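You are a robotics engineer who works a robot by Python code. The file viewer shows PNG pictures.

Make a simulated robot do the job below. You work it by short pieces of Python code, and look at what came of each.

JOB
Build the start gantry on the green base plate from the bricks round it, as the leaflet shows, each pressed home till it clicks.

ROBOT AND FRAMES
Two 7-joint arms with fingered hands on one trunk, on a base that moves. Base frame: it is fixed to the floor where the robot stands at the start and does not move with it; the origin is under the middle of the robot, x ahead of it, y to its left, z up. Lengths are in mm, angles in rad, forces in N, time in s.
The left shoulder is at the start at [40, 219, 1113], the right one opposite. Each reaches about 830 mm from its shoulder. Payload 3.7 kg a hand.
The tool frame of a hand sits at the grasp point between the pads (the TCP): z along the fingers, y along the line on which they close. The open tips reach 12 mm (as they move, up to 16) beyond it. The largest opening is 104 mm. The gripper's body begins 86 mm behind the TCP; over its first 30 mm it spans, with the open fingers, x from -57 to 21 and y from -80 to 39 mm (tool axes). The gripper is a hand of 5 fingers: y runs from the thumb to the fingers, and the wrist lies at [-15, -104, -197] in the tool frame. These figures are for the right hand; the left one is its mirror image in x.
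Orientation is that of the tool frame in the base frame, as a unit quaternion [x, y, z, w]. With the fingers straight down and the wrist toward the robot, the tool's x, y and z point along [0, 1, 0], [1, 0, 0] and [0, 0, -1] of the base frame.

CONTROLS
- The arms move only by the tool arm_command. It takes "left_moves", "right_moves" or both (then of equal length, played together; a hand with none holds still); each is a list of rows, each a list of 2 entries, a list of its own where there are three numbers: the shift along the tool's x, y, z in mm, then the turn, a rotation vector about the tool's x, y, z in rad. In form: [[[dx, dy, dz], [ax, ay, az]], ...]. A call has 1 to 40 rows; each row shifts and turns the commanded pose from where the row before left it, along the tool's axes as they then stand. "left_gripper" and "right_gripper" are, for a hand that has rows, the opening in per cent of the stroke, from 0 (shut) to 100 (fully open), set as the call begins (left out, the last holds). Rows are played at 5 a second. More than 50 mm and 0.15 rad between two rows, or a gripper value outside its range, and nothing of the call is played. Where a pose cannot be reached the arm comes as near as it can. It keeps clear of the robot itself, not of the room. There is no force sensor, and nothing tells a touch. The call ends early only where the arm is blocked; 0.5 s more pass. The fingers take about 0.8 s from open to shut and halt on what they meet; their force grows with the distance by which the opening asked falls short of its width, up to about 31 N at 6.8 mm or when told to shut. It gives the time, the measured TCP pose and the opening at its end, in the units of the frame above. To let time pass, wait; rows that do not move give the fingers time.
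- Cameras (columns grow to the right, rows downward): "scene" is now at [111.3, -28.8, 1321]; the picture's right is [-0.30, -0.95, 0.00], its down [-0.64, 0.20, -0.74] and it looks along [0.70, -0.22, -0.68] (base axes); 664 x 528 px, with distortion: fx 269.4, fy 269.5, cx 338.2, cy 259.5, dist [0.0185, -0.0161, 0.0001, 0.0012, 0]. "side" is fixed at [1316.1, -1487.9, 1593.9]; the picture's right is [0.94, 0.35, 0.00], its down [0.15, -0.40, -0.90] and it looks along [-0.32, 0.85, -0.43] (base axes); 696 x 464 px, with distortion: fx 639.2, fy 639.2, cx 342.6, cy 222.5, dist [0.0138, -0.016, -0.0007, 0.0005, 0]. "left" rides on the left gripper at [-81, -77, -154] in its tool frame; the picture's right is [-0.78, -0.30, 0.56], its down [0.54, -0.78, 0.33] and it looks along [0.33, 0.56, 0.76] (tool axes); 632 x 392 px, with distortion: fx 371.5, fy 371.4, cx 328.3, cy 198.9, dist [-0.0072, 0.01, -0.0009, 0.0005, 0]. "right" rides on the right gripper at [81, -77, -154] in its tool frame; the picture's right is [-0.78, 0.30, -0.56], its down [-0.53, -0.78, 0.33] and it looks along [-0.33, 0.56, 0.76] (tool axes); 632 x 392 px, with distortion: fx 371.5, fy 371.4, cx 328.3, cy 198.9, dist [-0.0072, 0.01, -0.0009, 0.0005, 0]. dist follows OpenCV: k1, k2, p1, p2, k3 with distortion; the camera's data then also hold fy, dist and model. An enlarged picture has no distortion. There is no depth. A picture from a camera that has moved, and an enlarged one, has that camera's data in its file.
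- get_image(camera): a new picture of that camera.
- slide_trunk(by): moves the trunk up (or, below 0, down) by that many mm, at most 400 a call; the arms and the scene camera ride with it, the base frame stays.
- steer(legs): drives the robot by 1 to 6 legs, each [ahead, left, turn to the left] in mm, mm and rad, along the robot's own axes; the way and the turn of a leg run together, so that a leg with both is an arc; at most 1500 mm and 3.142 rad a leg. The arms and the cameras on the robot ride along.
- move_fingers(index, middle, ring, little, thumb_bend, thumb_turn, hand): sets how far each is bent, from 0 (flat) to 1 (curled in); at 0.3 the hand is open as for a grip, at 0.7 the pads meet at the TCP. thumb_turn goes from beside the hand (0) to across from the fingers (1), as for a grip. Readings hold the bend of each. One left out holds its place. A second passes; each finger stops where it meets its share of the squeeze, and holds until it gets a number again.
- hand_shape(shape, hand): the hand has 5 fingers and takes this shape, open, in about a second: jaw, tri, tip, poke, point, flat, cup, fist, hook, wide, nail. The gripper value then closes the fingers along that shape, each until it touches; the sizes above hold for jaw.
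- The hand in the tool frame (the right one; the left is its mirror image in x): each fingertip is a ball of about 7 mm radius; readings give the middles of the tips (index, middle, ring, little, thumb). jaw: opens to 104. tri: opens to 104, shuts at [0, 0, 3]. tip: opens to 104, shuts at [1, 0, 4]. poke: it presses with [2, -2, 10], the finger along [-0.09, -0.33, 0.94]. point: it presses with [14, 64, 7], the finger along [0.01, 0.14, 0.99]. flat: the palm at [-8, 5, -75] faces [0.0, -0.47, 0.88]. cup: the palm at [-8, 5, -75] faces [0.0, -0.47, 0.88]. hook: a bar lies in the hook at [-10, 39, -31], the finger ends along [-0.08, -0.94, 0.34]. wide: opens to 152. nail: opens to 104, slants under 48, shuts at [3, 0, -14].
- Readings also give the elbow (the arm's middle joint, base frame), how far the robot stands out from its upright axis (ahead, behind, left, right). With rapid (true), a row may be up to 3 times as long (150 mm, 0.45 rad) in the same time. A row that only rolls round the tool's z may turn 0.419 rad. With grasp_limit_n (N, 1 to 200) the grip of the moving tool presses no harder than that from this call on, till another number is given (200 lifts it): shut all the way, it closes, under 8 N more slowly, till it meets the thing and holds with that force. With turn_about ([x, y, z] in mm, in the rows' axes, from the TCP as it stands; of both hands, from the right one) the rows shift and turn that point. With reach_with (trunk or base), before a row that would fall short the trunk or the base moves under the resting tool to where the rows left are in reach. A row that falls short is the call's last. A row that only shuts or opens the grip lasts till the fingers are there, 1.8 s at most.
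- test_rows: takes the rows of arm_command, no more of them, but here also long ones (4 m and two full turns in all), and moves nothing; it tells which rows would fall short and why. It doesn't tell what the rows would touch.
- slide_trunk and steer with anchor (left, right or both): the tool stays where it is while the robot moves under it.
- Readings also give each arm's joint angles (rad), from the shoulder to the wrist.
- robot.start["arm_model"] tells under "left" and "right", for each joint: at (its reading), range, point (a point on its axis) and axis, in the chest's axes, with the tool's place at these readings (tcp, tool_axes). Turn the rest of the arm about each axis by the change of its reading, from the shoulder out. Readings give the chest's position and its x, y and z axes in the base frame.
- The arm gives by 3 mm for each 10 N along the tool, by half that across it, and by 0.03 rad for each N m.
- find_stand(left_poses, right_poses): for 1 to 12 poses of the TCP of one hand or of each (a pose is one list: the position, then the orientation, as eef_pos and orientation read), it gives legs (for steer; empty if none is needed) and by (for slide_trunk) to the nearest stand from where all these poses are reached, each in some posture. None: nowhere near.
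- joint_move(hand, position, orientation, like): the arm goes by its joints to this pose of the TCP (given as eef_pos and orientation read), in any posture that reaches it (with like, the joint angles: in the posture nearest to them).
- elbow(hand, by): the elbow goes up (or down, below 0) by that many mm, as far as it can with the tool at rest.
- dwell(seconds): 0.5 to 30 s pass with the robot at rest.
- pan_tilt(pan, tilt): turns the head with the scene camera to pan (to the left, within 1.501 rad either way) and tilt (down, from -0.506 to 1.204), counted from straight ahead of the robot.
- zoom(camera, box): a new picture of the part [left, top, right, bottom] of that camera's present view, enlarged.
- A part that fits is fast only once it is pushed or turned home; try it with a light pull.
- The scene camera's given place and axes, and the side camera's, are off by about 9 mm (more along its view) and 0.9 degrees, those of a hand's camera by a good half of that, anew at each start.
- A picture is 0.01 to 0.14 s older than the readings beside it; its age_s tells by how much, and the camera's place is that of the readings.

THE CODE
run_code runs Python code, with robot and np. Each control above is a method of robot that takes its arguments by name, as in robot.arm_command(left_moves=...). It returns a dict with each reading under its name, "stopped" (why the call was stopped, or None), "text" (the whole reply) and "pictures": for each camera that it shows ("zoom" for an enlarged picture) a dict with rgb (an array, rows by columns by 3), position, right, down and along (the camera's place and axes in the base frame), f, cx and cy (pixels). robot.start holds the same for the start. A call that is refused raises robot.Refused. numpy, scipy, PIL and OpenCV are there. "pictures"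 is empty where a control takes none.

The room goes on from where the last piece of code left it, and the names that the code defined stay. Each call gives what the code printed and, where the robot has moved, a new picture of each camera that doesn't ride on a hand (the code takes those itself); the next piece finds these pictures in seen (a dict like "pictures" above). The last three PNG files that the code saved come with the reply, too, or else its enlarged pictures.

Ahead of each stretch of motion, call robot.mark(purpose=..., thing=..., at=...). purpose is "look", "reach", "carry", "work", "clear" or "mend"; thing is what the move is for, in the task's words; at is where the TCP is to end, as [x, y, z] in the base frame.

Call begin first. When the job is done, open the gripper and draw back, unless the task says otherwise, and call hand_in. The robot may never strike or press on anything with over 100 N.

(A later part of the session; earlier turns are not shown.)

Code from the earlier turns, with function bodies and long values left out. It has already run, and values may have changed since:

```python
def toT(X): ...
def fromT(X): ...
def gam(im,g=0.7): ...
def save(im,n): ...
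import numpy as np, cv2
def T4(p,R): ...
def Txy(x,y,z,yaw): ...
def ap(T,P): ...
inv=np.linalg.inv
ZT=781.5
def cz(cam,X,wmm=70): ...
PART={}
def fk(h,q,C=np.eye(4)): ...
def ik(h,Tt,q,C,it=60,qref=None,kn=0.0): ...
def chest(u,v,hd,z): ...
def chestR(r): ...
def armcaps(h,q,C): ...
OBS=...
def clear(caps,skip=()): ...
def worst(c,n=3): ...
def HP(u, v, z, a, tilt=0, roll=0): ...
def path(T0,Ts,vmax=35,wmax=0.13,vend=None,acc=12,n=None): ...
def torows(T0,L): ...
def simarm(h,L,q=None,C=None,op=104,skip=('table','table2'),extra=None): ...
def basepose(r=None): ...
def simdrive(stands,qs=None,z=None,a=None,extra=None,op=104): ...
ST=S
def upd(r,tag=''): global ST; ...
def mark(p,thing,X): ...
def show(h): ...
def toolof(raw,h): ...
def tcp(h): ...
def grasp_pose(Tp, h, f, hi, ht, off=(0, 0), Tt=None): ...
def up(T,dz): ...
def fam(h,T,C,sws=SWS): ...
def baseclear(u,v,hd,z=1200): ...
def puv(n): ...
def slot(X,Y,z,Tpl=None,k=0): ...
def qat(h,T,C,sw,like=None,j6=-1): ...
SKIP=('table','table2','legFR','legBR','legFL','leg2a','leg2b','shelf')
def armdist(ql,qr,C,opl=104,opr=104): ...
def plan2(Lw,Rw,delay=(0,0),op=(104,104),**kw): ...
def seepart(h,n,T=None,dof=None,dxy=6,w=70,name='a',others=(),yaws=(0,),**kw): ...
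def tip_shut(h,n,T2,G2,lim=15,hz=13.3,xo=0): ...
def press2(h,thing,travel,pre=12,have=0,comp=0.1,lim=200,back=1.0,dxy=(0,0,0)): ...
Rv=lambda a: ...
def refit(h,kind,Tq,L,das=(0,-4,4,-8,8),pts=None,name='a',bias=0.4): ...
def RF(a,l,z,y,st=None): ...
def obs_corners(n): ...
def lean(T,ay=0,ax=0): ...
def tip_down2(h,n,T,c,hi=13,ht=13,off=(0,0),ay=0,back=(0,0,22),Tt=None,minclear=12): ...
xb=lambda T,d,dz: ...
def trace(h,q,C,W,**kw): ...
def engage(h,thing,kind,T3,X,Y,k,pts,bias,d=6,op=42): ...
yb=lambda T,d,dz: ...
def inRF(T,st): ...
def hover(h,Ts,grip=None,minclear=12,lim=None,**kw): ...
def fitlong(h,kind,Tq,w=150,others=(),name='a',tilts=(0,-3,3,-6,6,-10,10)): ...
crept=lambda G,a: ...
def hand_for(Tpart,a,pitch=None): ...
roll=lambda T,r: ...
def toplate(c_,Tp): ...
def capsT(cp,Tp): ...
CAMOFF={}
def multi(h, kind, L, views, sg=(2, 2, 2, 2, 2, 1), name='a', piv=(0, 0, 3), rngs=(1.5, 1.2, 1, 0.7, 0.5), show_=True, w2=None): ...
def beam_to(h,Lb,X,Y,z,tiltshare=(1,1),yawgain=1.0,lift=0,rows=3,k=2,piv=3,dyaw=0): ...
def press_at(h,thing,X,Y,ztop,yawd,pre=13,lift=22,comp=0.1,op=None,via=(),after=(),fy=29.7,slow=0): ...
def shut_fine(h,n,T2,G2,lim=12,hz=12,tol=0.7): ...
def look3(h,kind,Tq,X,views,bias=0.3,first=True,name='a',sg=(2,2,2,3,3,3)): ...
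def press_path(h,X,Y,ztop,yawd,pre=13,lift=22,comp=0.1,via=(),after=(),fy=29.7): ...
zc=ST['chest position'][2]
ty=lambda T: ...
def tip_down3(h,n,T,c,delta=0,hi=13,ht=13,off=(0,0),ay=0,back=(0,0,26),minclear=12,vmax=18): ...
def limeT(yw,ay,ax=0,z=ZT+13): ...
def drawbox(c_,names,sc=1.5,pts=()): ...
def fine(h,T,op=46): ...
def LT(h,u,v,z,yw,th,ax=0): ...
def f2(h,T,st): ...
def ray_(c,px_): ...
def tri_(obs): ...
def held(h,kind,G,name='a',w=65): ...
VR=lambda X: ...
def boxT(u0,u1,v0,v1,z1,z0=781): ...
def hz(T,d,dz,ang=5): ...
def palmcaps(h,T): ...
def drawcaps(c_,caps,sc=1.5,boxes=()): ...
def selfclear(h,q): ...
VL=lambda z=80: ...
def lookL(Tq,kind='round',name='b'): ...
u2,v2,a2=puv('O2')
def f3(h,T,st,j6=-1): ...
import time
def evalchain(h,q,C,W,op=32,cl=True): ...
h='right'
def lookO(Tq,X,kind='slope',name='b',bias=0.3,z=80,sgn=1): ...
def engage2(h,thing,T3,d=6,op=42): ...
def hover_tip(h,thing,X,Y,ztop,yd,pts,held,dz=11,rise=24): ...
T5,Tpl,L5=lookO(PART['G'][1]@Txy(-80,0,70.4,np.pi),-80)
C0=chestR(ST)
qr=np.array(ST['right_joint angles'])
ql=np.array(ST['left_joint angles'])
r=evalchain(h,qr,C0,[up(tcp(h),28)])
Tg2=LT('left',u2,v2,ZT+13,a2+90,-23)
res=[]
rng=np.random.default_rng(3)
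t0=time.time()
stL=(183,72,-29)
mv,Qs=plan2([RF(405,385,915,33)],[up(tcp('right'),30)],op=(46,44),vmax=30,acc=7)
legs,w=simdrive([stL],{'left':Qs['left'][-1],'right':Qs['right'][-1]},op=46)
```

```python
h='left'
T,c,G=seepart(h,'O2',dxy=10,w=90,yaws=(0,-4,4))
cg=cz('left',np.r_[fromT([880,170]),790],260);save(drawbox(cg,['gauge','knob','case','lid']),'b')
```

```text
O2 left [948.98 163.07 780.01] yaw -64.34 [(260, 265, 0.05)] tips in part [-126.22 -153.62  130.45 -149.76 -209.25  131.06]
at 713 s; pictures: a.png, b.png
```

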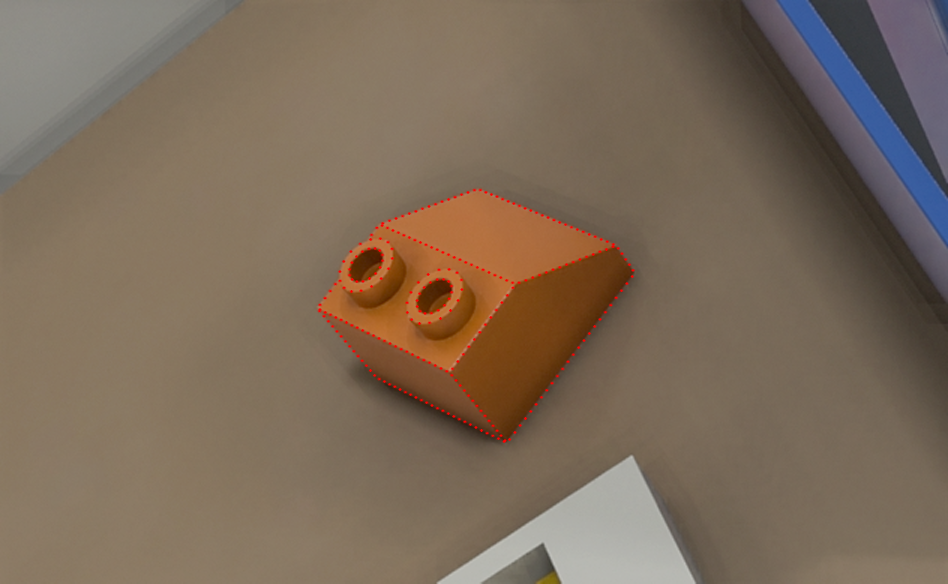

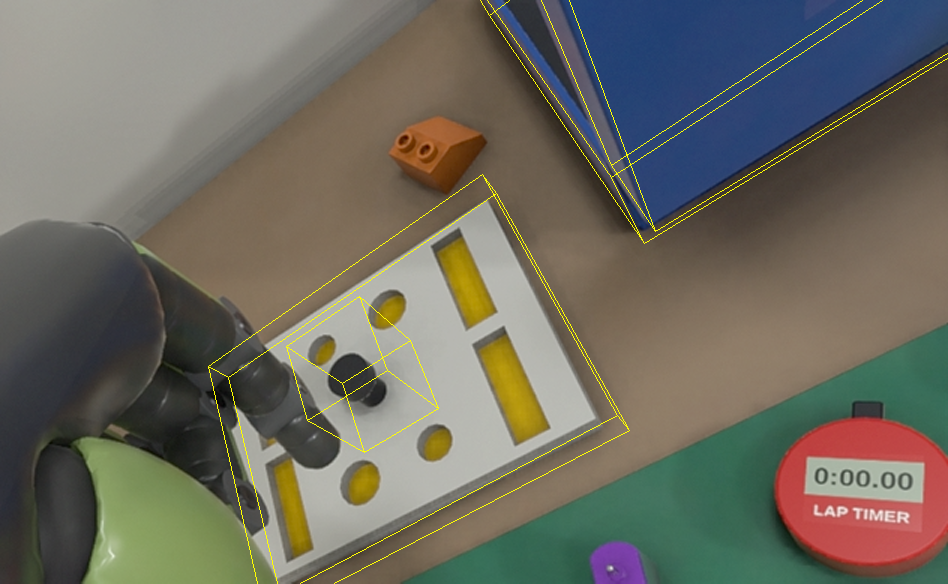

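```python
o,d=ray_(cg,(488/1.5,199/1.5));print(toT(o+d*(792-o[2])/d[2]));o,d=ray_(cg,(600/1.5,420/1.5));print(toT(o+d*(792-o[2])/d[2]))
OBS['gauge']=boxT(780,902,152,312,794)
PART['O2'][1]=T;f=np.array(ST['left_fingertips'])[[0,4]];f=np.array([[-0.3,f[0,1],4.5],[-0.3,f[1,1],3.2]]);Pf=T4(f.mean(0),np.eye(3))
Tu=grasp_pose(T,h,f,12.6,12.6,off=(2.0,0));Tg=lean(Tu@Pf,-21)@inv(Pf);print(ap(inv(T)@Tg,f).ravel(),ty(Tg))
C0=chestR(ST);ql=np.array(ST['left_joint angles'])
Tv=up(Tg,40);Tv[:3,3]+=Tu[:3,0]*8
W=[LT('left',880,215,880,20,-21),Tv,Tg]
print(evalchain(h,ql,C0,W,op=45))
L=path(tcp(h),W,vmax=35,acc=6,vend=4);print(len(L),simarm(h,L,op=46))
q=ql
for X in L:
    q,e=ik(h,X,q,C0,20);print(toT(X[:3,3]).round(),worst(clear(armcaps(h,q,C0)+fine(h,X,45),skip=SKIP),3))
```

```text
[900.25 153.5  792.  ]
[779.06 156.37 792.  ]
[ -1.77  30.21  12.64  -2.23 -30.21  12.56] 25.658741749209646
{'n': 10, 'mg': 0.3, 'j6': 0.9, 'j2': 1.01, 'step': 0.19, 'w': (10, 'gauge', 'th'), 'sw': -75, 'q': array([ 0.54,  0.35,  0.12,  1.03,  0.01, -0.9 ,  0.88])}
15 {'q': array([ 0.54,  0.35,  0.12,  1.03,  0.01, -0.9 ,  0.88]), 'err': np.float64(0.0), 'margin': np.float64(0.32), 'sw': -75, 'worst': [(8, 'gauge', 'fing', 14), (23, 'lid', 'wr', 14), (32, 'knob', 'palm', 14)]}
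[732. 211. 914.] [(52, 'clutter', 'th'), (82, 'wallL', 'elb'), (85, 'lid', 'idx')]
[743. 214. 914.] [(52, 'clutter', 'th'), (84, 'wallL', 'elb'), (90, 'lid', 'idx')]
[760. 218. 913.] [(51, 'clutter', 'th'), (83, 'knob', 'idx'), (87, 'wallL', 'elb')]
[782. 223. 910.] [(48, 'clutter', 'th'), (74, 'knob', 'idx'), (90, 'lid', 'cam')]
[810. 226. 905.] [(44, 'clutter', 'th'), (68, 'knob', 'idx'), (82, 'lid', 'cam')]
[843. 226. 896.] [(53, 'clutter', 'th'), (59, 'knob', 'th'), (75, 'lid', 'cam')]
[873. 219. 886.] [(48, 'knob', 'th'), (63, 'lid', 'cam'), (73, 'clutter', 'th')]
[898. 207. 876.] [(42, 'knob', 'th'), (51, 'lid', 'cam'), (70, 'gauge', 'th')]
[919. 194. 865.] [(46, 'knob', 'th'), (46, 'lid', 'cam'), (59, 'gauge', 'th')]
[934. 183. 853.] [(45, 'lid', 'wr'), (47, 'gauge', 'th'), (54, 'case', 'th')]
[944. 175. 838.] [(31, 'lid', 'wr'), (35, 'gauge', 'th'), (42, 'case', 'th')]
[947. 171. 823.] [(22, 'gauge', 'th'), (27, 'lid', 'wr'), (37, 'case', 'th')]
[948. 168. 811.] [(14, 'gauge', 'th'), (25, 'lid', 'wr'), (35, 'case', 'th')]
[948. 167. 802.] [(10, 'gauge', 'th'), (24, 'lid', 'wr'), (34, 'case', 'th')]
[948. 167. 796.] [(10, 'gauge', 'th'), (23, 'lid', 'wr'), (32, 'knob', 'palm')]
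at 713 s; pictures: none, as the robot has not moved
```

```python
qr=np.array(ST['right_joint angles']);stF=(122,-265,5);CF=chest(stF[0],stF[1],np.radians(stF[2]),zc)
for P in [(340,-400,915,50),(360,-420,900,40),(330,-380,900,60)]:
    e=evalchain('right',qr,C0,[RF(430,-260,925,90),RF(*P)]);print(P,e,toT(fk('right',e['q'],CF)[0][:3,3]).round(),worst(clear(armcaps('right',e['q'],CF)+fine('right',fk('right',e['q'],CF)[0])),2))
```

```text
(340, -400, 915, 50) {'n': 12, 'mg': 0.23, 'j6': 0.5, 'j2': -0.26, 'step': 0.45, 'w': (165, 'leaf', 'lit'), 'sw': 35, 'q': array([-0.03,  1.83, -0.59,  1.92,  2.46, -0.5 , -1.28])} [ 497. -633.  917.] [(124, 'table', 'th'), (139, 'leaf', 'lit')]
(360, -420, 900, 40) {'n': 14, 'mg': 0.23, 'j6': 0.41, 'j2': -0.22, 'step': 0.37, 'w': (166, 'leaf', 'lit'), 'sw': 35, 'q': array([-0.13,  1.79, -0.52,  1.86,  2.4 , -0.41, -1.12])} [ 516. -650.  899.] [(106, 'table', 'th'), (109, 'leaf', 'idx')]
(330, -380, 900, 60) {'n': 11, 'mg': 0.23, 'j6': 0.59, 'j2': -0.19, 'step': 0.33, 'w': (163, 'leaf', 'lit'), 'sw': 31, 'q': array([-0.1 ,  1.76, -0.51,  1.92,  2.36, -0.59, -1.34])} [ 482. -615.  899.] [(106, 'table', 'th'), (140, 'leaf', 'lit')]
at 713 s; pictures: none, as the robot has not moved
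```

```python
Tpl=PART['G'][1];pR=toT(ap(Tpl,[78,0,0]));TpO2=LT('left',pR[0],pR[1],ZT+87,0.6,-21);qlP=qat('left',TpO2,CF,-60);qlQ=qat('left',HP(pR[0]-30,pR[1],890,0),CF,-60);print(f3('left',TpO2,stF))
res=[]
for a_ in (330,370,410):
  for l_ in (-300,-350,-400):
    for y_ in (20,50,80,110):
      for z_ in (880,920):
        e=evalchain('right',qr,C0,[RF(430,-230,925,(123+y_)/2),RF(a_,l_,z_,y_)],cl=False)
        if e is None: continue
        w=worst(clear(armcaps('right',e['q'],CF)+fine('right',fk('right',e['q'],CF)[0])),1)[0];ad=min(armdist(qlP,e['q'],CF,44,44),armdist(qlQ,e['q'],CF,44,44))
        res.append((round(min(e['j2']/0.3,e['mg']/0.2,w[0]/70,ad/80),2),(a_,l_,z_,y_),e['j2'],e['mg'],e['sw'],w,ad))
res.sort(key=lambda x:-x[0])
for x in res[:8]: print(x)
```

```text
(383, '-80:0.38/129leaf -70:0.48/129leaf -60:0.56/129leaf -50:0.59/129leaf -40:0.59/129leaf -30:0.59/129leaf -20:0.59/129leaf -10:0.59/129leaf 0:0.59/129leaf 10:0.56/129leaf 20:0.42/129leaf 30:0.30/129leaf 40:0.19/129leaf')
(1.15, (330, -300, 920, 110), 0.42, 0.23, -16, (127, 'table', 'th'), 97)
(1.15, (330, -350, 880, 110), 0.38, 0.23, -10, (87, 'table', 'th'), 157)
(1.15, (370, -300, 880, 80), 0.44, 0.23, -14, (86, 'table', 'th'), 128)
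(1.15, (370, -300, 920, 80), 0.39, 0.23, -15, (124, 'leaf', 'lit'), 110)
(1.15, (370, -300, 880, 110), 0.57, 0.23, -21, (86, 'table', 'th'), 127)
(1.15, (370, -300, 920, 110), 0.54, 0.23, -22, (128, 'table', 'th'), 108)
(1.15, (370, -350, 880, 80), 0.37, 0.23, -10, (88, 'table', 'th'), 168)
(1.15, (370, -350, 880, 110), 0.51, 0.23, -18, (86, 'table', 'th'), 168)
at 713 s; pictures: none, as the robot has not moved
```

```python
Wr=[RF(430,-230,928,115),RF(325,-360,875,108)];e=evalchain('right',qr,C0,Wr);print(e)
T0=toolof(c['raw'],h);Ll=path(T0,W,vmax=35,acc=6,vend=4);Tr0=tcp('right');Lr=path(Tr0,Wr,vmax=32,acc=6)
n=max(len(Ll),len(Lr));Lr=Lr+[Lr[-1]]*(n-len(Lr));Ll=[T0]*(n-len(Ll))+Ll
OBS['model']=(Tpl@Txy(0,0,47,0),np.array([96,48,47.]));sr=simarm('right',Lr,op=44);del OBS['model'];print(n,sr)
assert e['j2']>0.25 and sr['worst'][0][0]>25
mark('reach','second orange slope brick',Tg[:3,3])
upd(robot.arm_command(left_moves=torows(T0,Ll),right_moves=torows(Tr0,Lr)),'go');show('left');show('right');print(ST['stopped'])
T2,c2,G2=seepart(h,'O2',dxy=3,w=70)
save(gam(robot.get_image(camera='left')['pictures']['left']['rgb'],0.7),'b')
```

```text
{'n': 10, 'mg': 0.23, 'j6': 1.5, 'j2': 0.35, 'step': 0.12, 'w': (174, 'leaf', 'lit'), 'sw': -8, 'q': array([ 0.28,  1.22, -0.46,  1.69,  1.86, -1.5 , -1.68])}
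15 {'q': array([ 0.28,  1.22, -0.46,  1.69,  1.86, -1.5 , -1.68]), 'err': np.float64(0.1), 'margin': np.float64(0.24), 'sw': -8, 'worst': [(45, 'model', 'fing', 3), (143, 'leaf', 'fing', 0), (175, 'supL', 'fing', 0)]}
left tcp [947.21 167.02 796.5 ] ypr [ 25.66  -1.27 -20.58] w 45.5 elbow [523.55 261.46 975.6 ] q [ 0.54  0.34  0.14  1.04  0.01 -0.91  0.87] chest [182.64  77.6  -29.67] 1221.0 t 716.8
right tcp [ 289.45 -396.74  872.4 ] ypr [78.56  0.01 -0.11] w 42.9 elbow [   3.   -409.17 1113.  ] q [ 0.27  1.21 -0.44  1.69  1.85 -1.51 -1.68] chest [182.64  77.6  -29.67] 1221.0 t 716.8
None
O2 left [947.88 164.76 781.68] yaw -64.26 [(201, 220, 0.048)] tips in part [ -1.29  30.7   12.88  -2.14 -29.69  11.92]
at 717 s; pictures: scene, side, a.png, b.png
```

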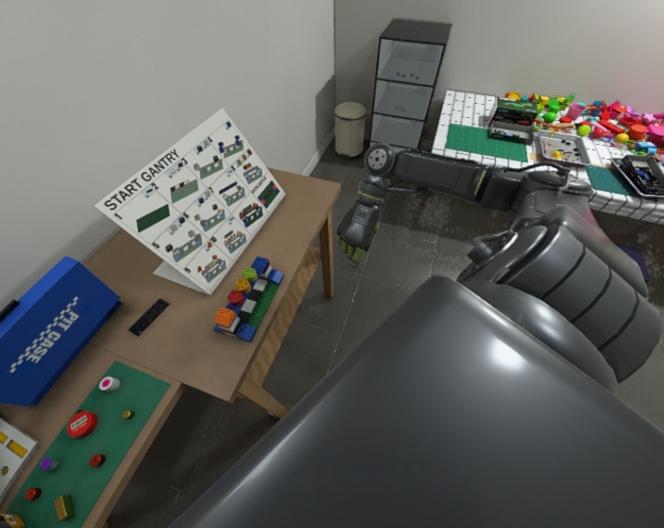

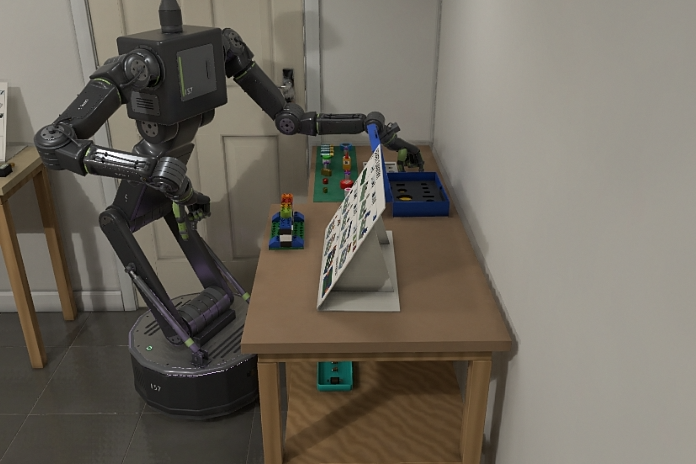

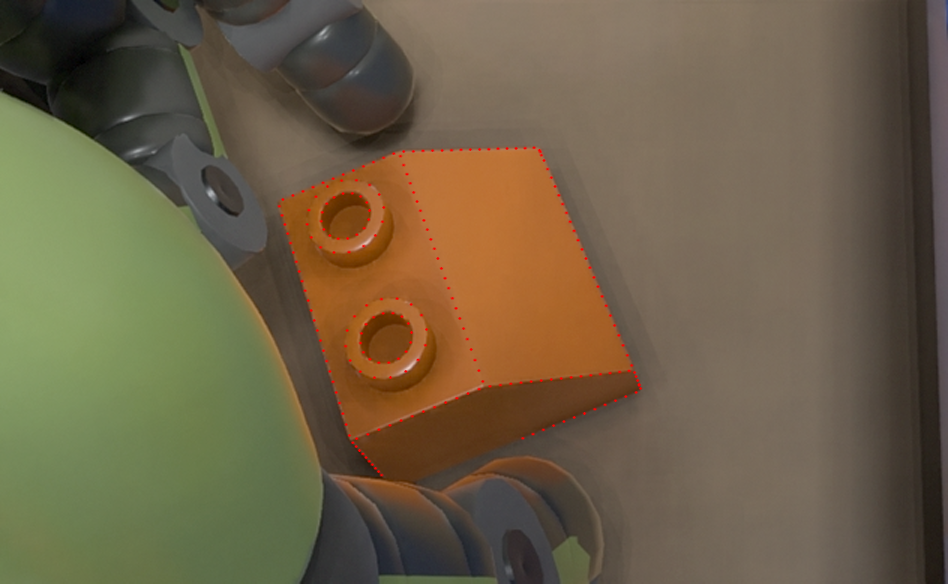

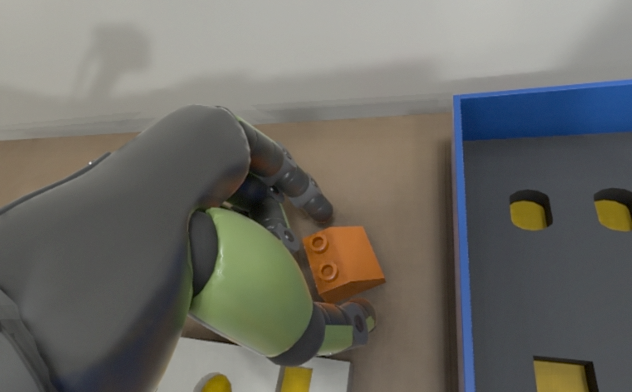

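```python
T3,c3,G3=tip_shut(h,'O2',T2,G2,lim=12,hz=12.6,xo=-1.9);GO=G3
print(np.array(ST['left_fingertips'])[[0,4]].ravel())
```

```text
corr [-0.19 -0.5   0.2 ] w 26.3
O2 left [946.79 164.05 781.81] yaw -64.80 [(114, 172, 0.112)] tips in part [ -1.39  20.92  12.87  -1.94 -20.79  12.62]
[ -0.7  18.7   3.5  -0.1 -23.    2.5]
at 718 s; pictures: scene, side, a.png
```

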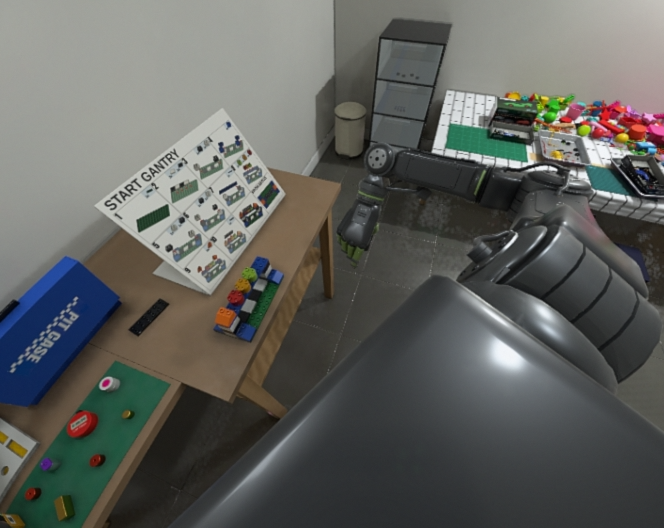

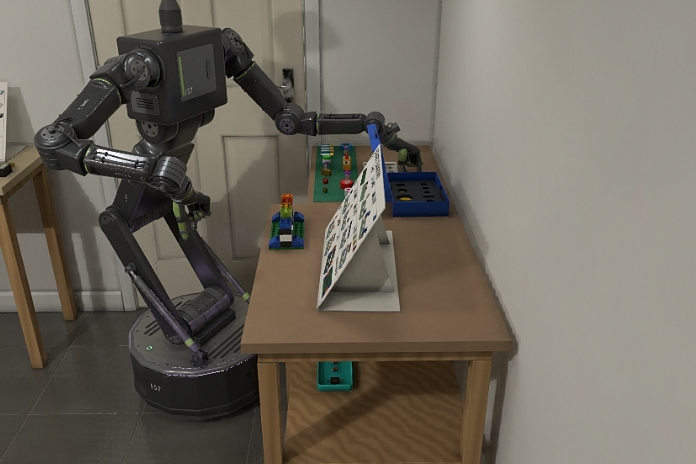

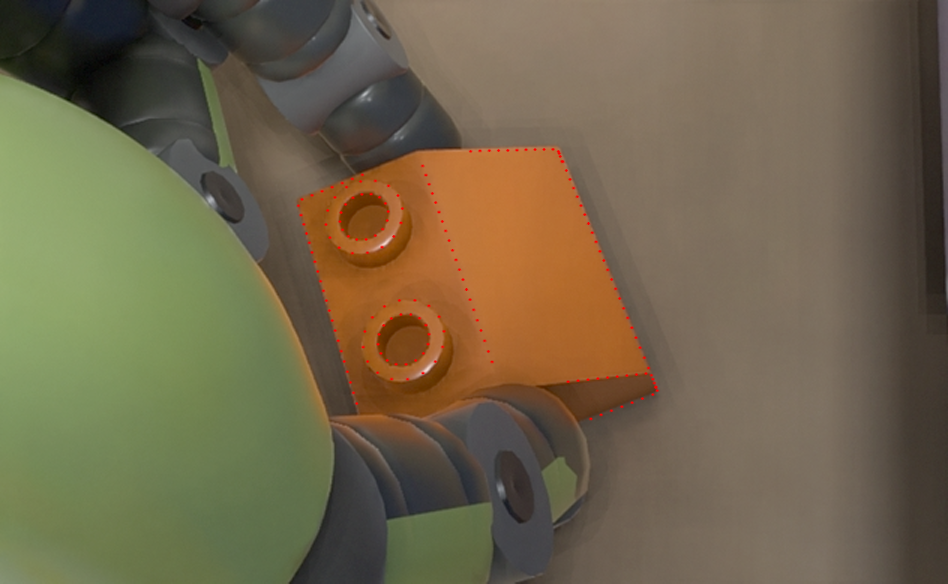

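```python
C0=chestR(ST);ql=np.array(ST['left_joint angles']);qr=np.array(ST['right_joint angles']);bp=basepose();stN=(bp[0],bp[1],np.degrees(bp[2]))
TpO=slot(80,0,74,Tpl,0)@inv(GO);print(toT(TpO[:3,3]),ty(TpO))
uk,vk,ak=puv('K6');pc=toT(ap(Tpl,[0,0,0]))
for st in (stN,(150,-120,-15),stF):
    print(st)
    for nm,T_ in (('O2',TpO),('O2press',HP(pR[0]-30,pR[1],880,0)),('K6',HP(uk,vk,775,ak-90)),('K6place',HP(pc[0],pc[1],870,0.6))):
        print('  ',nm,f3('left',T_,st))
for sw in (-80,-60,-40,-20,0):
    q=qat('left',TpO,C0,sw);print(sw,q.round(2),selfclear('left',q),armdist(q,qr,C0,44,44))
```

```text
[ 532.03 -315.96  869.83] 1.11239392251821
(np.float64(182.6374727856117), np.float64(77.60356650621765), np.float64(-29.665971275826234))
   O2 (523, '-40:0.17/129leaf -30:0.19/129leaf -20:0.19/129leaf -10:0.19/129leaf 0:0.17/129leaf')
   O2press (576, '')
   K6 (537, '-80:0.34/18lid -70:0.42/18lid -60:0.49/18lid -50:0.55/18lid -40:0.61/18lid -30:0.65/18lid -20:0.67/18lid -10:0.68/18lid 0:0.68/18lid 10:0.66/18lid 20:0.51/18lid 30:0.35/18lid 40:0.19/18lid')
   K6place (510, '-30:0.16/136leaf -20:0.21/136leaf -10:0.22/136leaf 0:0.21/136leaf 10:0.18/136leaf')
(150, -120, -15)
   O2 (403, '-80:0.32/129leaf -70:0.39/127tabl -60:0.43/126tabl -50:0.42/129leaf -40:0.42/129leaf -30:0.44/129leaf -20:0.47/129leaf -10:0.51/129leaf 0:0.52/129leaf 10:0.47/129leaf 20:0.39/129leaf 30:0.26/129leaf')
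   O2press (439, '-20:0.15/152tabl -10:0.22/152tabl 0:0.30/152tabl 10:0.26/152tabl 20:0.20/152tabl')
   K6 (510, '-80:0.44/18lid -70:0.53/18lid -60:0.62/18lid -50:0.70/18lid -40:0.77/18lid -30:0.83/18lid -20:0.87/18lid -10:0.89/18lid 0:0.89/18lid 10:0.72/18lid 20:0.53/18lid 30:0.35/18lid 40:0.18/18lid')
   K6place (390, '-80:0.17/128tabl -20:0.17/136leaf -10:0.24/136leaf 0:0.32/136leaf 10:0.42/136leaf 20:0.45/136leaf 30:0.35/136leaf 40:0.25/136leaf 50:0.16/136leaf')
(122, -265, 5)
   O2 (383, '-80:0.39/129leaf -70:0.48/129leaf -60:0.56/129leaf -50:0.59/129leaf -40:0.59/129leaf -30:0.59/129leaf -20:0.59/129leaf -10:0.59/129leaf 0:0.59/129leaf 10:0.55/129leaf 20:0.42/129leaf 30:0.30/129leaf 40:0.19/129leaf')
   O2press (392, '-80:0.26/152tabl -70:0.23/152tabl -60:0.21/152tabl -50:0.20/152tabl -40:0.22/152tabl -30:0.26/152tabl -20:0.31/152tabl -10:0.37/152tabl 0:0.45/152tabl 10:0.40/152tabl 20:0.34/152tabl 30:0.27/152tabl 40:0.19/152tabl')
   K6 (571, '-80:0.35/18lid -70:0.41/18lid -60:0.47/18lid -50:0.53/18lid -40:0.57/18lid -30:0.61/18lid -20:0.63/18lid -10:0.64/18lid 0:0.65/18lid 10:0.63/18lid 20:0.56/18lid 30:0.39/18lid 40:0.22/18lid')
   K6place (372, '-80:0.35/136leaf -70:0.32/136leaf -60:0.31/136leaf -50:0.31/136leaf -40:0.33/136leaf -30:0.37/136leaf -20:0.42/136leaf -10:0.48/136leaf 0:0.55/136leaf 10:0.55/136leaf 20:0.45/136leaf 30:0.32/136leaf 40:0.21/136leaf')
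-80 [ 0.53 -0.4  -0.85  1.22 -0.47 -1.46  1.56] [(-11, 'elb', 'chest'), (12, 'fore', 'chest'), (66, 'elb', 'knee')] 113
-60 [ 0.7  -0.3  -1.09  1.22 -0.21 -1.53  1.76] [(29, 'elb', 'chest'), (54, 'fore', 'chest'), (109, 'elb', 'knee')] 113
-40 [ 0.89 -0.23 -1.33  1.22  0.07 -1.54  1.96] [(74, 'elb', 'chest'), (96, 'fore', 'chest'), (136, 'fore', 'chest')] 113
-20 [ 1.08 -0.21 -1.58  1.22  0.34 -1.5   2.16] [(110, 'elb', 'chest'), (128, 'fore', 'chest'), (158, 'fore', 'chest')] 113
0 [ 1.28 -0.23 -1.83  1.22  0.6  -1.41  2.35] [(134, 'elb', 'chest'), (145, 'fore', 'chest'), (173, 'fore', 'chest')] 113
at 718 s; pictures: none, as the robot has not moved
```

```python
stF=(126,-255,4);CF=chest(stF[0],stF[1],np.radians(stF[2]),zc)
Tc=inRF(up(TpO,48),stF);print(toT(Tc[:3,3]),ty(Tc))
T0=tcp(h);Tv=up(T0,40);Tv[:3,3]+=Tu[:3,0]*8
W=[up(T0,15),Tv,LT('left',880,215,880,20,-21),LT('left',730,185,905,5,-21),LT('left',590,0,915,-15,-21),Tc]
e=evalchain(h,ql,C0,W);print(e,selfclear(h,e['q']),armdist(e['q'],qr,C0,44,44))
OBS['model']=(Tpl@Txy(0,0,47,0),np.array([96,48,47.]))
L=path(T0,W,vmax=40,acc=6);print(len(L),simarm(h,L,op=32));print(simdrive([stF],{'left':e['q'],'right':qr},op=44));del OBS['model']
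e2=evalchain(h,e['q'],CF,[TpO]);print(e2)
print(robot.test_rows(left_moves=torows(T0,L))['text'][:60])
```

```text
[ 486.37 -197.78  917.02] -32.554235262971865
{'n': 20, 'mg': 0.13, 'j6': 0.91, 'j2': 1.1, 'step': 0.19, 'w': (41, 'clutter', 'th'), 'sw': -87, 'q': array([ 0.23, -0.13, -0.71,  2.01, -0.12, -1.54,  0.77])} [(-15, 'elb', 'chest'), (-1, 'fore', 'chest'), (5, 'elb', 'knee')] 212
25 {'q': array([ 0.23, -0.13, -0.71,  2.01, -0.12, -1.54,  0.77]), 'err': np.float64(0.1), 'margin': np.float64(0.12), 'sw': -87, 'worst': [(15, 'gauge', 'fing', 0), (24, 'lid', 'wr', 0), (32, 'model', 'fing', 21)]}
([[18.922812662416636, -341.7707965475485, 0.5875820446450039]], [(31, 'model', 'l_fing', 0.75), (80, 'legFL', 'base', 0.0), (83, 'table', 'r_fing', 0.83), (113, 'leaf', 'l_fing', 1.0), (133, 'legFR', 'r_fing', 1.0)])
{'n': 4, 'mg': 0.27, 'j6': 1.37, 'j2': 1.65, 'step': 0.05, 'w': (93, 'leaf', 'idx'), 'sw': -87, 'q': array([ 0.17, -0.08, -0.72,  1.92, -0.13, -1.37,  0.79])}
every row is in reach
left fingertips at the last pose, as n
at 718 s; pictures: scene, side
```

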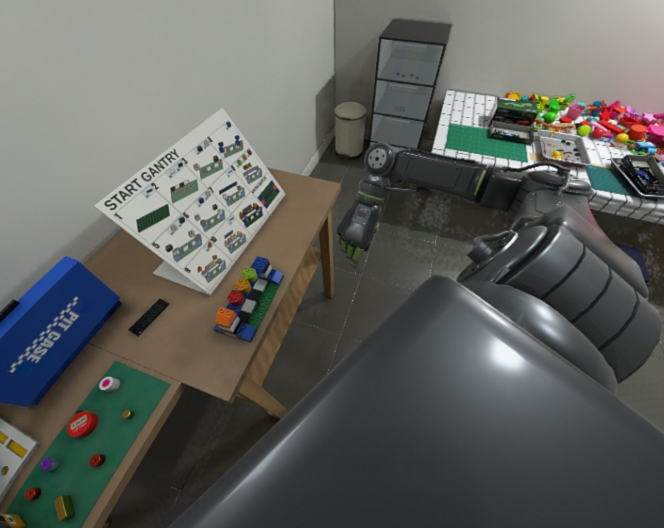

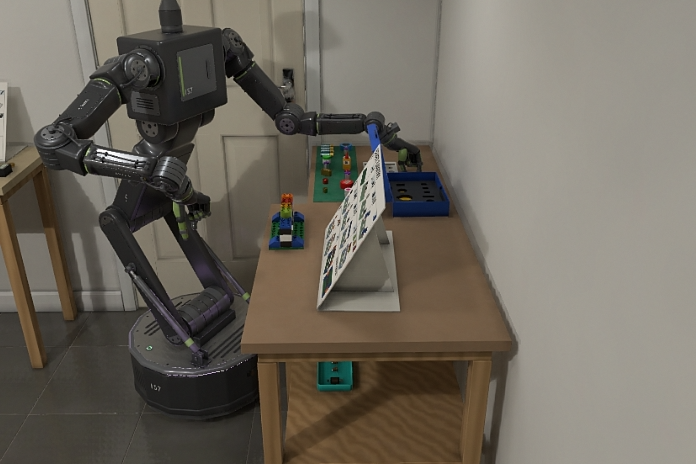

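```python
W=[up(T0,15),Tv,LT('left',880,215,880,20,-21),LT('left',730,180,905,3,-21),LT('left',615,20,910,-25,-21)]
e=evalchain(h,ql,C0,W);print(e,selfclear(h,e['q']))
OBS['model']=(Tpl@Txy(0,0,47,0),np.array([96,48,47.]))
L=path(T0,W,vmax=38,acc=6);print(len(L),simarm(h,L,op=32));print(simdrive([stF],{'left':e['q'],'right':qr},op=44));del OBS['model']
assert e['mg']>0.1
mark('carry','second orange slope brick',TpO[:3,3])
upd(robot.arm_command(left_moves=torows(T0,L)),'go');show(h);print(ST['stopped'])
GO2=held(h,'slope',GO)
```

```text
{'n': 14, 'mg': 0.2, 'j6': 0.91, 'j2': 1.1, 'step': 0.19, 'w': (41, 'clutter', 'th'), 'sw': -69, 'q': array([ 0.03,  0.32, -0.09,  2.3 ,  0.42, -1.53,  0.57])} [(98, 'elb', 'knee'), (102, 'elb', 'chest'), (108, 'fore', 'chest')]
19 {'q': array([ 0.03,  0.32, -0.09,  2.3 ,  0.42, -1.53,  0.57]), 'err': np.float64(0.1), 'margin': np.float64(0.2), 'sw': -69, 'worst': [(15, 'gauge', 'fing', 0), (24, 'lid', 'wr', 0), (37, 'case', 'fing', 0)]}
([[18.922812662416636, -341.7707965475485, 0.5875820446450039]], [(76, 'model', 'l_fing', 1.0), (80, 'legFL', 'base', 0.0), (83, 'table', 'r_fing', 0.83), (104, 'lid', 'l_fing', 0.0), (105, 'clutter', 'l_fing', 0.0)])
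left tcp [615.71  20.55 913.5 ] ypr [-25.02   0.18 -21.29] w 26.9 elbow [400.64 323.85 923.5 ] q [ 0.03  0.34 -0.09  2.31  0.44 -1.52  0.58] chest [181.41  76.49 -29.67] 1220.6 t 722.7
None
[(189, 199, 0.042)] slip [ 0.39  0.1   0.61  0.23 -0.91  0.14]
at 723 s; pictures: scene, side, a.png
```

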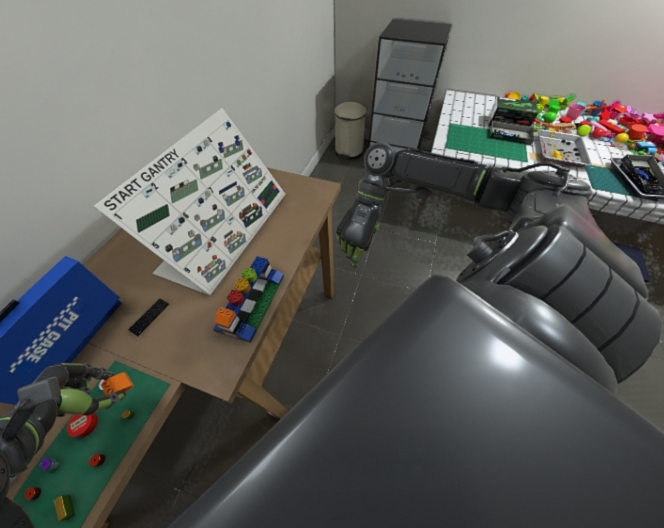

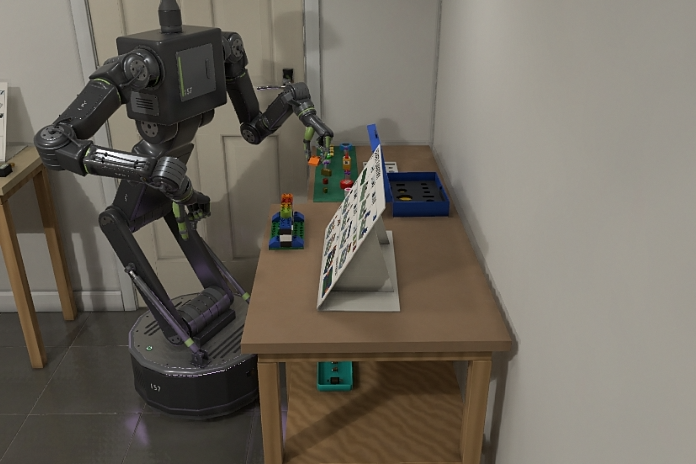

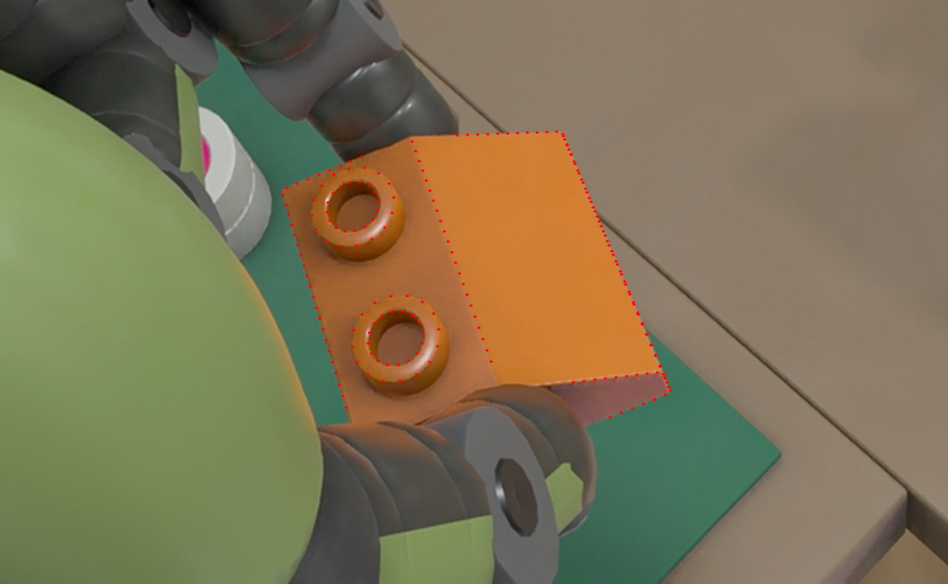

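```python
ql=np.array(ST['left_joint angles']);qr=np.array(ST['right_joint angles'])
OBS['model']=(Tpl@Txy(0,0,47,0),np.array([96,48,47.]));legs,w=simdrive([stF],{'left':ql,'right':qr},op=44);del OBS['model'];print(legs,w)
assert w[0][0]>60
upd(robot.steer(legs=legs),'steer');show(h);show('right');print(ST['stopped'])
C0=chestR(ST);ql=np.array(ST['left_joint angles']);qr=np.array(ST['right_joint angles'])
Th=slot(81,0,70.4+15,Tpl,0)@inv(GO2);W=[T4(Th[:3,3]+Tpl[:3,0]*-25+[0,0,34],Th[:3,:3]),up(Th,20),Th]
for sw in (None,-55,-45,-35):
    q=ql if sw is None else qat(h,tcp(h),C0,sw);e=evalchain(h,q,C0,W);print(sw,fk(h,q,C0)[1][3][2].round(),e,selfclear(h,e['q'])[:1],armdist(e['q'],qr,C0,44,44))
    print('      press',evalchain(h,e['q'],C0,[up(Th,15),HP(pR[0]-29,pR[1]+5,895,-10),HP(pR[0]-29,pR[1]+5,868,-10)]))
```

```text
[[19.888498947170532, -340.3968751508744, 0.5875820368922802]] [(77, 'model', 'l_fing', 1.0), (81, 'legFL', 'base', 0.0), (83, 'table', 'r_fing', 0.83), (105, 'lid', 'l_fing', 0.0), (107, 'clutter', 'l_fing', 0.0)]
left tcp [520.55 -59.94 914.  ] ypr [  7.89  -0.19 -21.09] w 26.9 elbow [173.99  81.04 919.7 ] q [ 0.02  0.34 -0.08  2.31  0.44 -1.51  0.58] chest [ 127.53 -253.04    3.31] 1220.9 t 724.9
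right tcp [ 477.05 -587.55  873.5 ] ypr [111.64  -0.21  -0.09] w 42.9 elbow [ 248.26 -751.72 1109.5 ] q [ 0.28  1.2  -0.45  1.7   1.84 -1.52 -1.67] chest [ 127.53 -253.04    3.31] 1220.9 t 724.9
None
None 924.0 {'n': 10, 'mg': 0.21, 'j6': 1.43, 'j2': 1.23, 'step': 0.11, 'w': (99, 'leaf', 'idx'), 'sw': -86, 'q': array([ 0.19, -0.1 , -0.73,  1.95, -0.14, -1.43,  0.8 ])} [(-10, 'elb', 'chest')] 205
      press {'n': 7, 'mg': 0.28, 'j6': 1.43, 'j2': 1.66, 'step': 0.07, 'w': (118, 'leaf', 'idx'), 'sw': -79, 'q': array([ 0.28, -0.09, -0.93,  1.91, -0.24, -1.65,  0.65])}
-55 950.0 {'n': 10, 'mg': 0.22, 'j6': 1.41, 'j2': 1.03, 'step': 0.11, 'w': (99, 'leaf', 'idx'), 'sw': -76, 'q': array([ 0.29,  0.  , -0.83,  1.95, -0.07, -1.45,  0.95])} [(19, 'elb', 'chest')] 205
      press {'n': 7, 'mg': 0.26, 'j6': 1.45, 'j2': 1.57, 'step': 0.08, 'w': (119, 'leaf', 'idx'), 'sw': -69, 'q': array([ 0.39, -0.02, -1.03,  1.91, -0.14, -1.68,  0.79])}
-45 977.0 {'n': 10, 'mg': 0.22, 'j6': 1.33, 'j2': 0.89, 'step': 0.1, 'w': (99, 'leaf', 'idx'), 'sw': -69, 'q': array([ 0.36,  0.07, -0.91,  1.95, -0.02, -1.45,  1.06])} [(41, 'elb', 'chest')] 205
      press {'n': 7, 'mg': 0.25, 'j6': 1.45, 'j2': 1.5, 'step': 0.08, 'w': (116, 'leaf', 'idx'), 'sw': -63, 'q': array([ 0.47,  0.03, -1.1 ,  1.91, -0.06, -1.69,  0.89])}
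-35 1009.0 {'n': 10, 'mg': 0.22, 'j6': 1.25, 'j2': 0.74, 'step': 0.12, 'w': (99, 'leaf', 'idx'), 'sw': -62, 'q': array([ 0.44,  0.13, -1.  ,  1.95,  0.03, -1.45,  1.17])} [(61, 'fore', 'chest')] 204
      press {'n': 7, 'mg': 0.25, 'j6': 1.45, 'j2': 1.44, 'step': 0.09, 'w': (116, 'leaf', 'idx'), 'sw': -56, 'q': array([ 0.56,  0.07, -1.18,  1.91,  0.01, -1.69,  1.  ])}
at 725 s; pictures: scene, side
```

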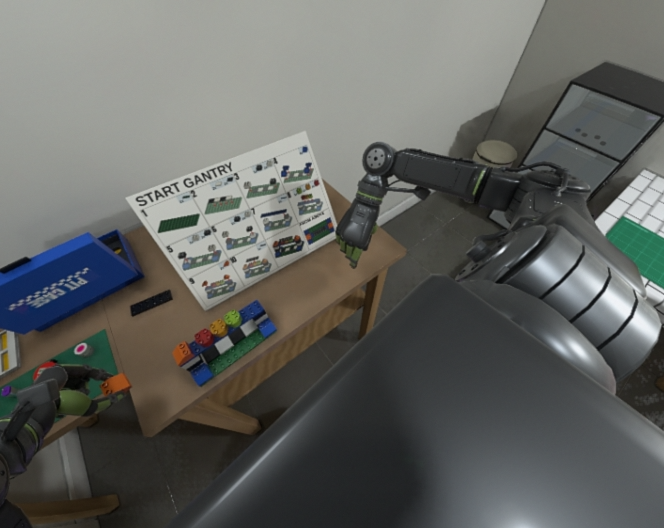

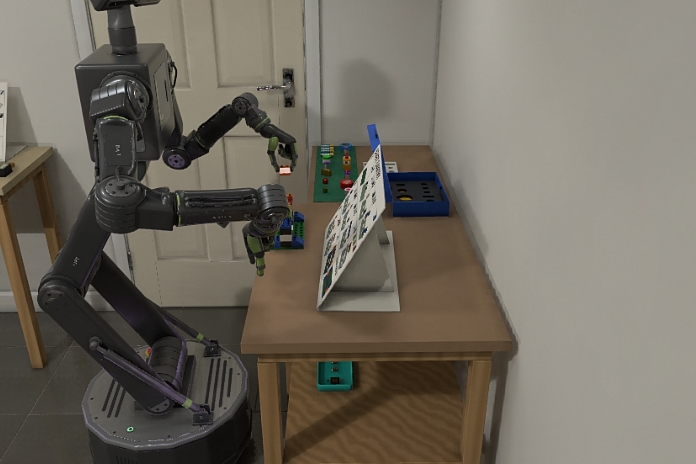

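```python
upd(robot.elbow(hand='left',by=65),'el');show(h)
T0=tcp(h);L=path(T0,W,vmax=35,acc=6,vend=4);sa=simarm(h,L,op=32);print(len(L),sa)
for X in L: print(ap(inv(Tpl)@X@GO2,[0,0,0]).round(1),end=' ')
assert sa['margin']>0.15 and sa['sw']>-75
upd(robot.arm_command(left_moves=torows(T0,L)),'go');show(h)
CAMOFF.pop('scene',None)
T2,Tpl,L2=lookO(tcp(h)@GO2,80,z=92,sgn=-1,bias=-0.3)
save(gam(robot.get_image(camera='right')['pictures']['right']['rgb'],0.7),'c')
```

```text
left tcp [520.73 -59.26 914.4 ] ypr [  7.89  -0.19 -21.09] w 26.9 elbow [193.36 189.24 988.4 ] q [ 0.14  0.76 -0.4   2.31  0.53 -1.3   0.99] chest [ 126.3  -247.74    3.35] 1220.5 t 726.3
15 {'q': array([ 0.41,  0.09, -0.97,  1.93,  0.01, -1.45,  1.12]), 'err': np.float64(0.1), 'margin': np.float64(0.22), 'sw': -65, 'worst': [(96, 'leaf', 'fing', 14), (138, 'supL', 'fing', 11), (152, 'legFL', 'fing', 0)]}
[-170.9   -7.3  118.7] [-159.9   -6.7  118.9] [-143.3   -5.9  119.1] [-121.3   -4.8  119.3] [-93.8  -3.7 119.5] [-61.4  -2.5 119.6] [-29.6  -1.6 119.6] [ -1.1  -0.9 119.6] [ 24.1  -0.4 119.5] [ 46.   -0.1 119.4] [ 64.5   0.1 117.9] [ 78.    0.  110.7] [81.1  0.  99.6] [81.   0.  90.9] [81.   0.  85.4] left tcp [ 531.67 -317.4   881.4 ] ypr [  0.95  -1.16 -20.57] w 26.4 elbow [286.09  -4.35 935.1 ] q [ 0.4   0.09 -0.95  1.95  0.   -1.46  1.11] chest [ 127.2  -249.97    3.35] 1220.7 t 729.8
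asm left [ 530.71 -239.84  780.86] yaw -89.45 tilt [ 0.12 -0.11] [(455, 535, 0.074), (398, 451, 0.071)] sd [0.06 0.09 0.24 0.05]
slope [(193, 203, 0.047)] in plate [80.92 -1.   86.2   0.29 -0.33 -0.22] tips in plate [ 79.5  19.9  98.3  78.8 -22.1  97.3]
  left [ 530.79 -239.87  780.9 ] -89.48 [(59, 71, 0.073), (466, 583, 0.084)]
  scene [ 530.4  -239.41  780.61] -89.39 [(406, 582, 0.148), (889, 1403, 0.14)]
slope [80.87 -0.79 85.68  0.28 -0.3  -0.28] [(196, 201, 0.043), (182, 201, 0.07), (32, 49, 0.08), (35, 49, 0.086)] sd [0.04 0.21 0.4  0.36 0.29 0.19]
at 730 s; pictures: scene, side, b.png, c.png
```

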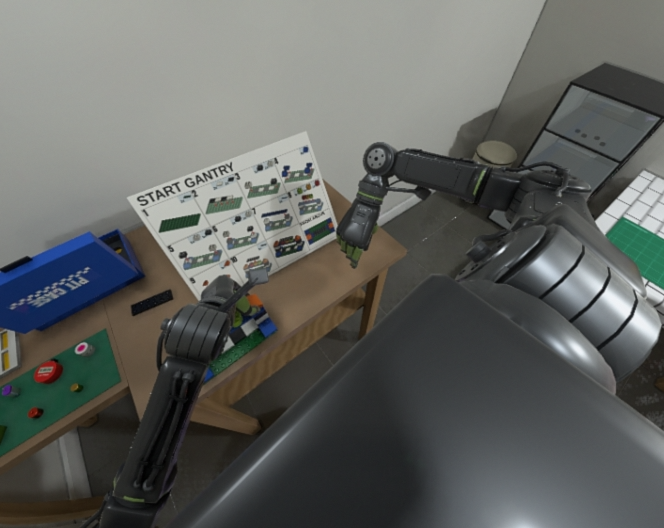

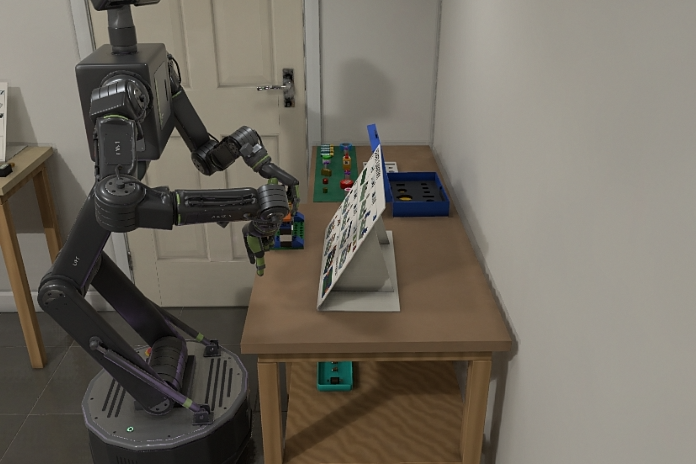

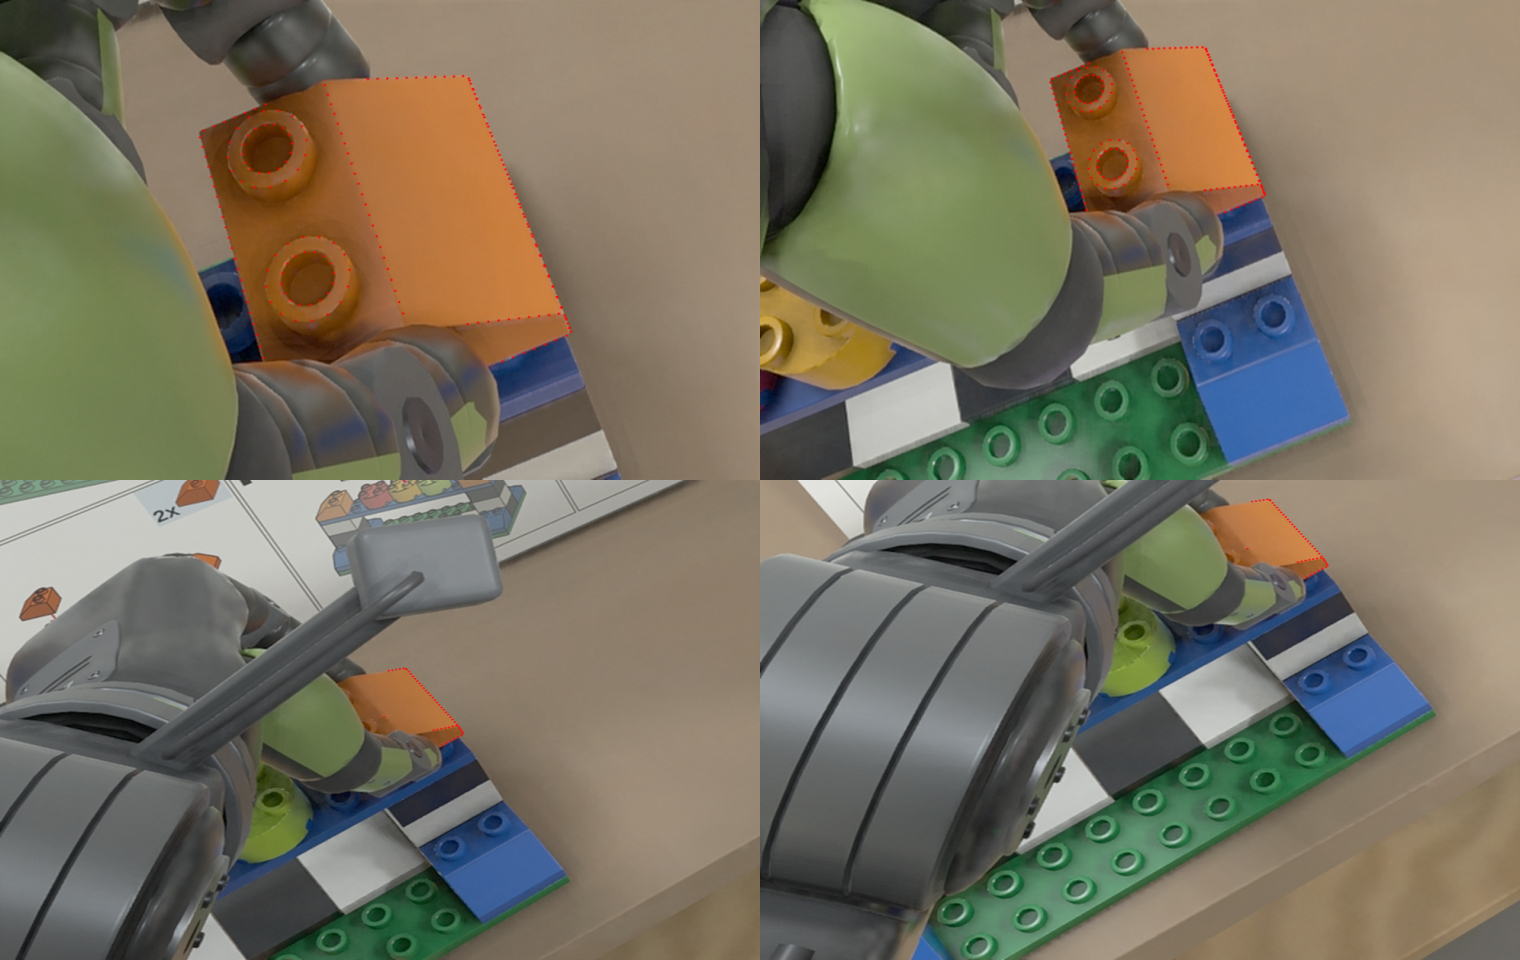

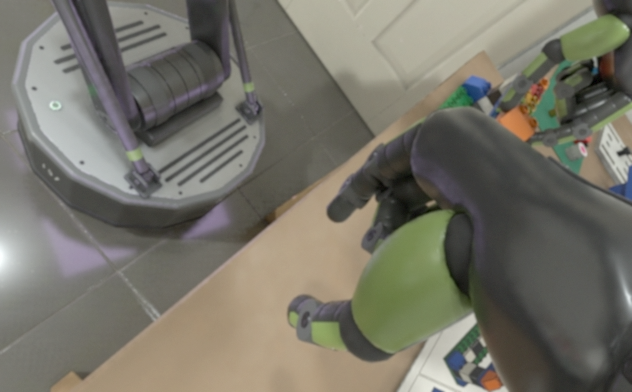

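```python
VO=lambda z:{'left':[((80,0,z),55),((60,-15,45),110)],'side':[((85,10,z-20),70)],'scene':[((25,-15,50),130)]}
L2=multi(h,'slope',L2,VO(92),sg=(2,2,2,3,3,3),name='a',piv=(0,0,11));Tpl=PART['G'][1];T2=Tpl@L2
```

```text
left [ 530.79 -239.87  780.9 ] -89.48 [(59, 71, 0.077), (469, 584, 0.081)]
  side [ 530.1  -237.17  779.03] -89.33 [(1380, 2059, 0.158)]
  scene [ 530.27 -239.47  781.02] -89.41 [(895, 1388, 0.136)]
slope [80.89 -0.84 85.89  0.42 -0.25 -0.24] [(198, 203, 0.044), (185, 203, 0.06), (103, 183, 0.179), (32, 49, 0.087)] sd [0.04 0.09 0.16 0.33 0.24 0.19]
at 730 s; pictures: a.png
```

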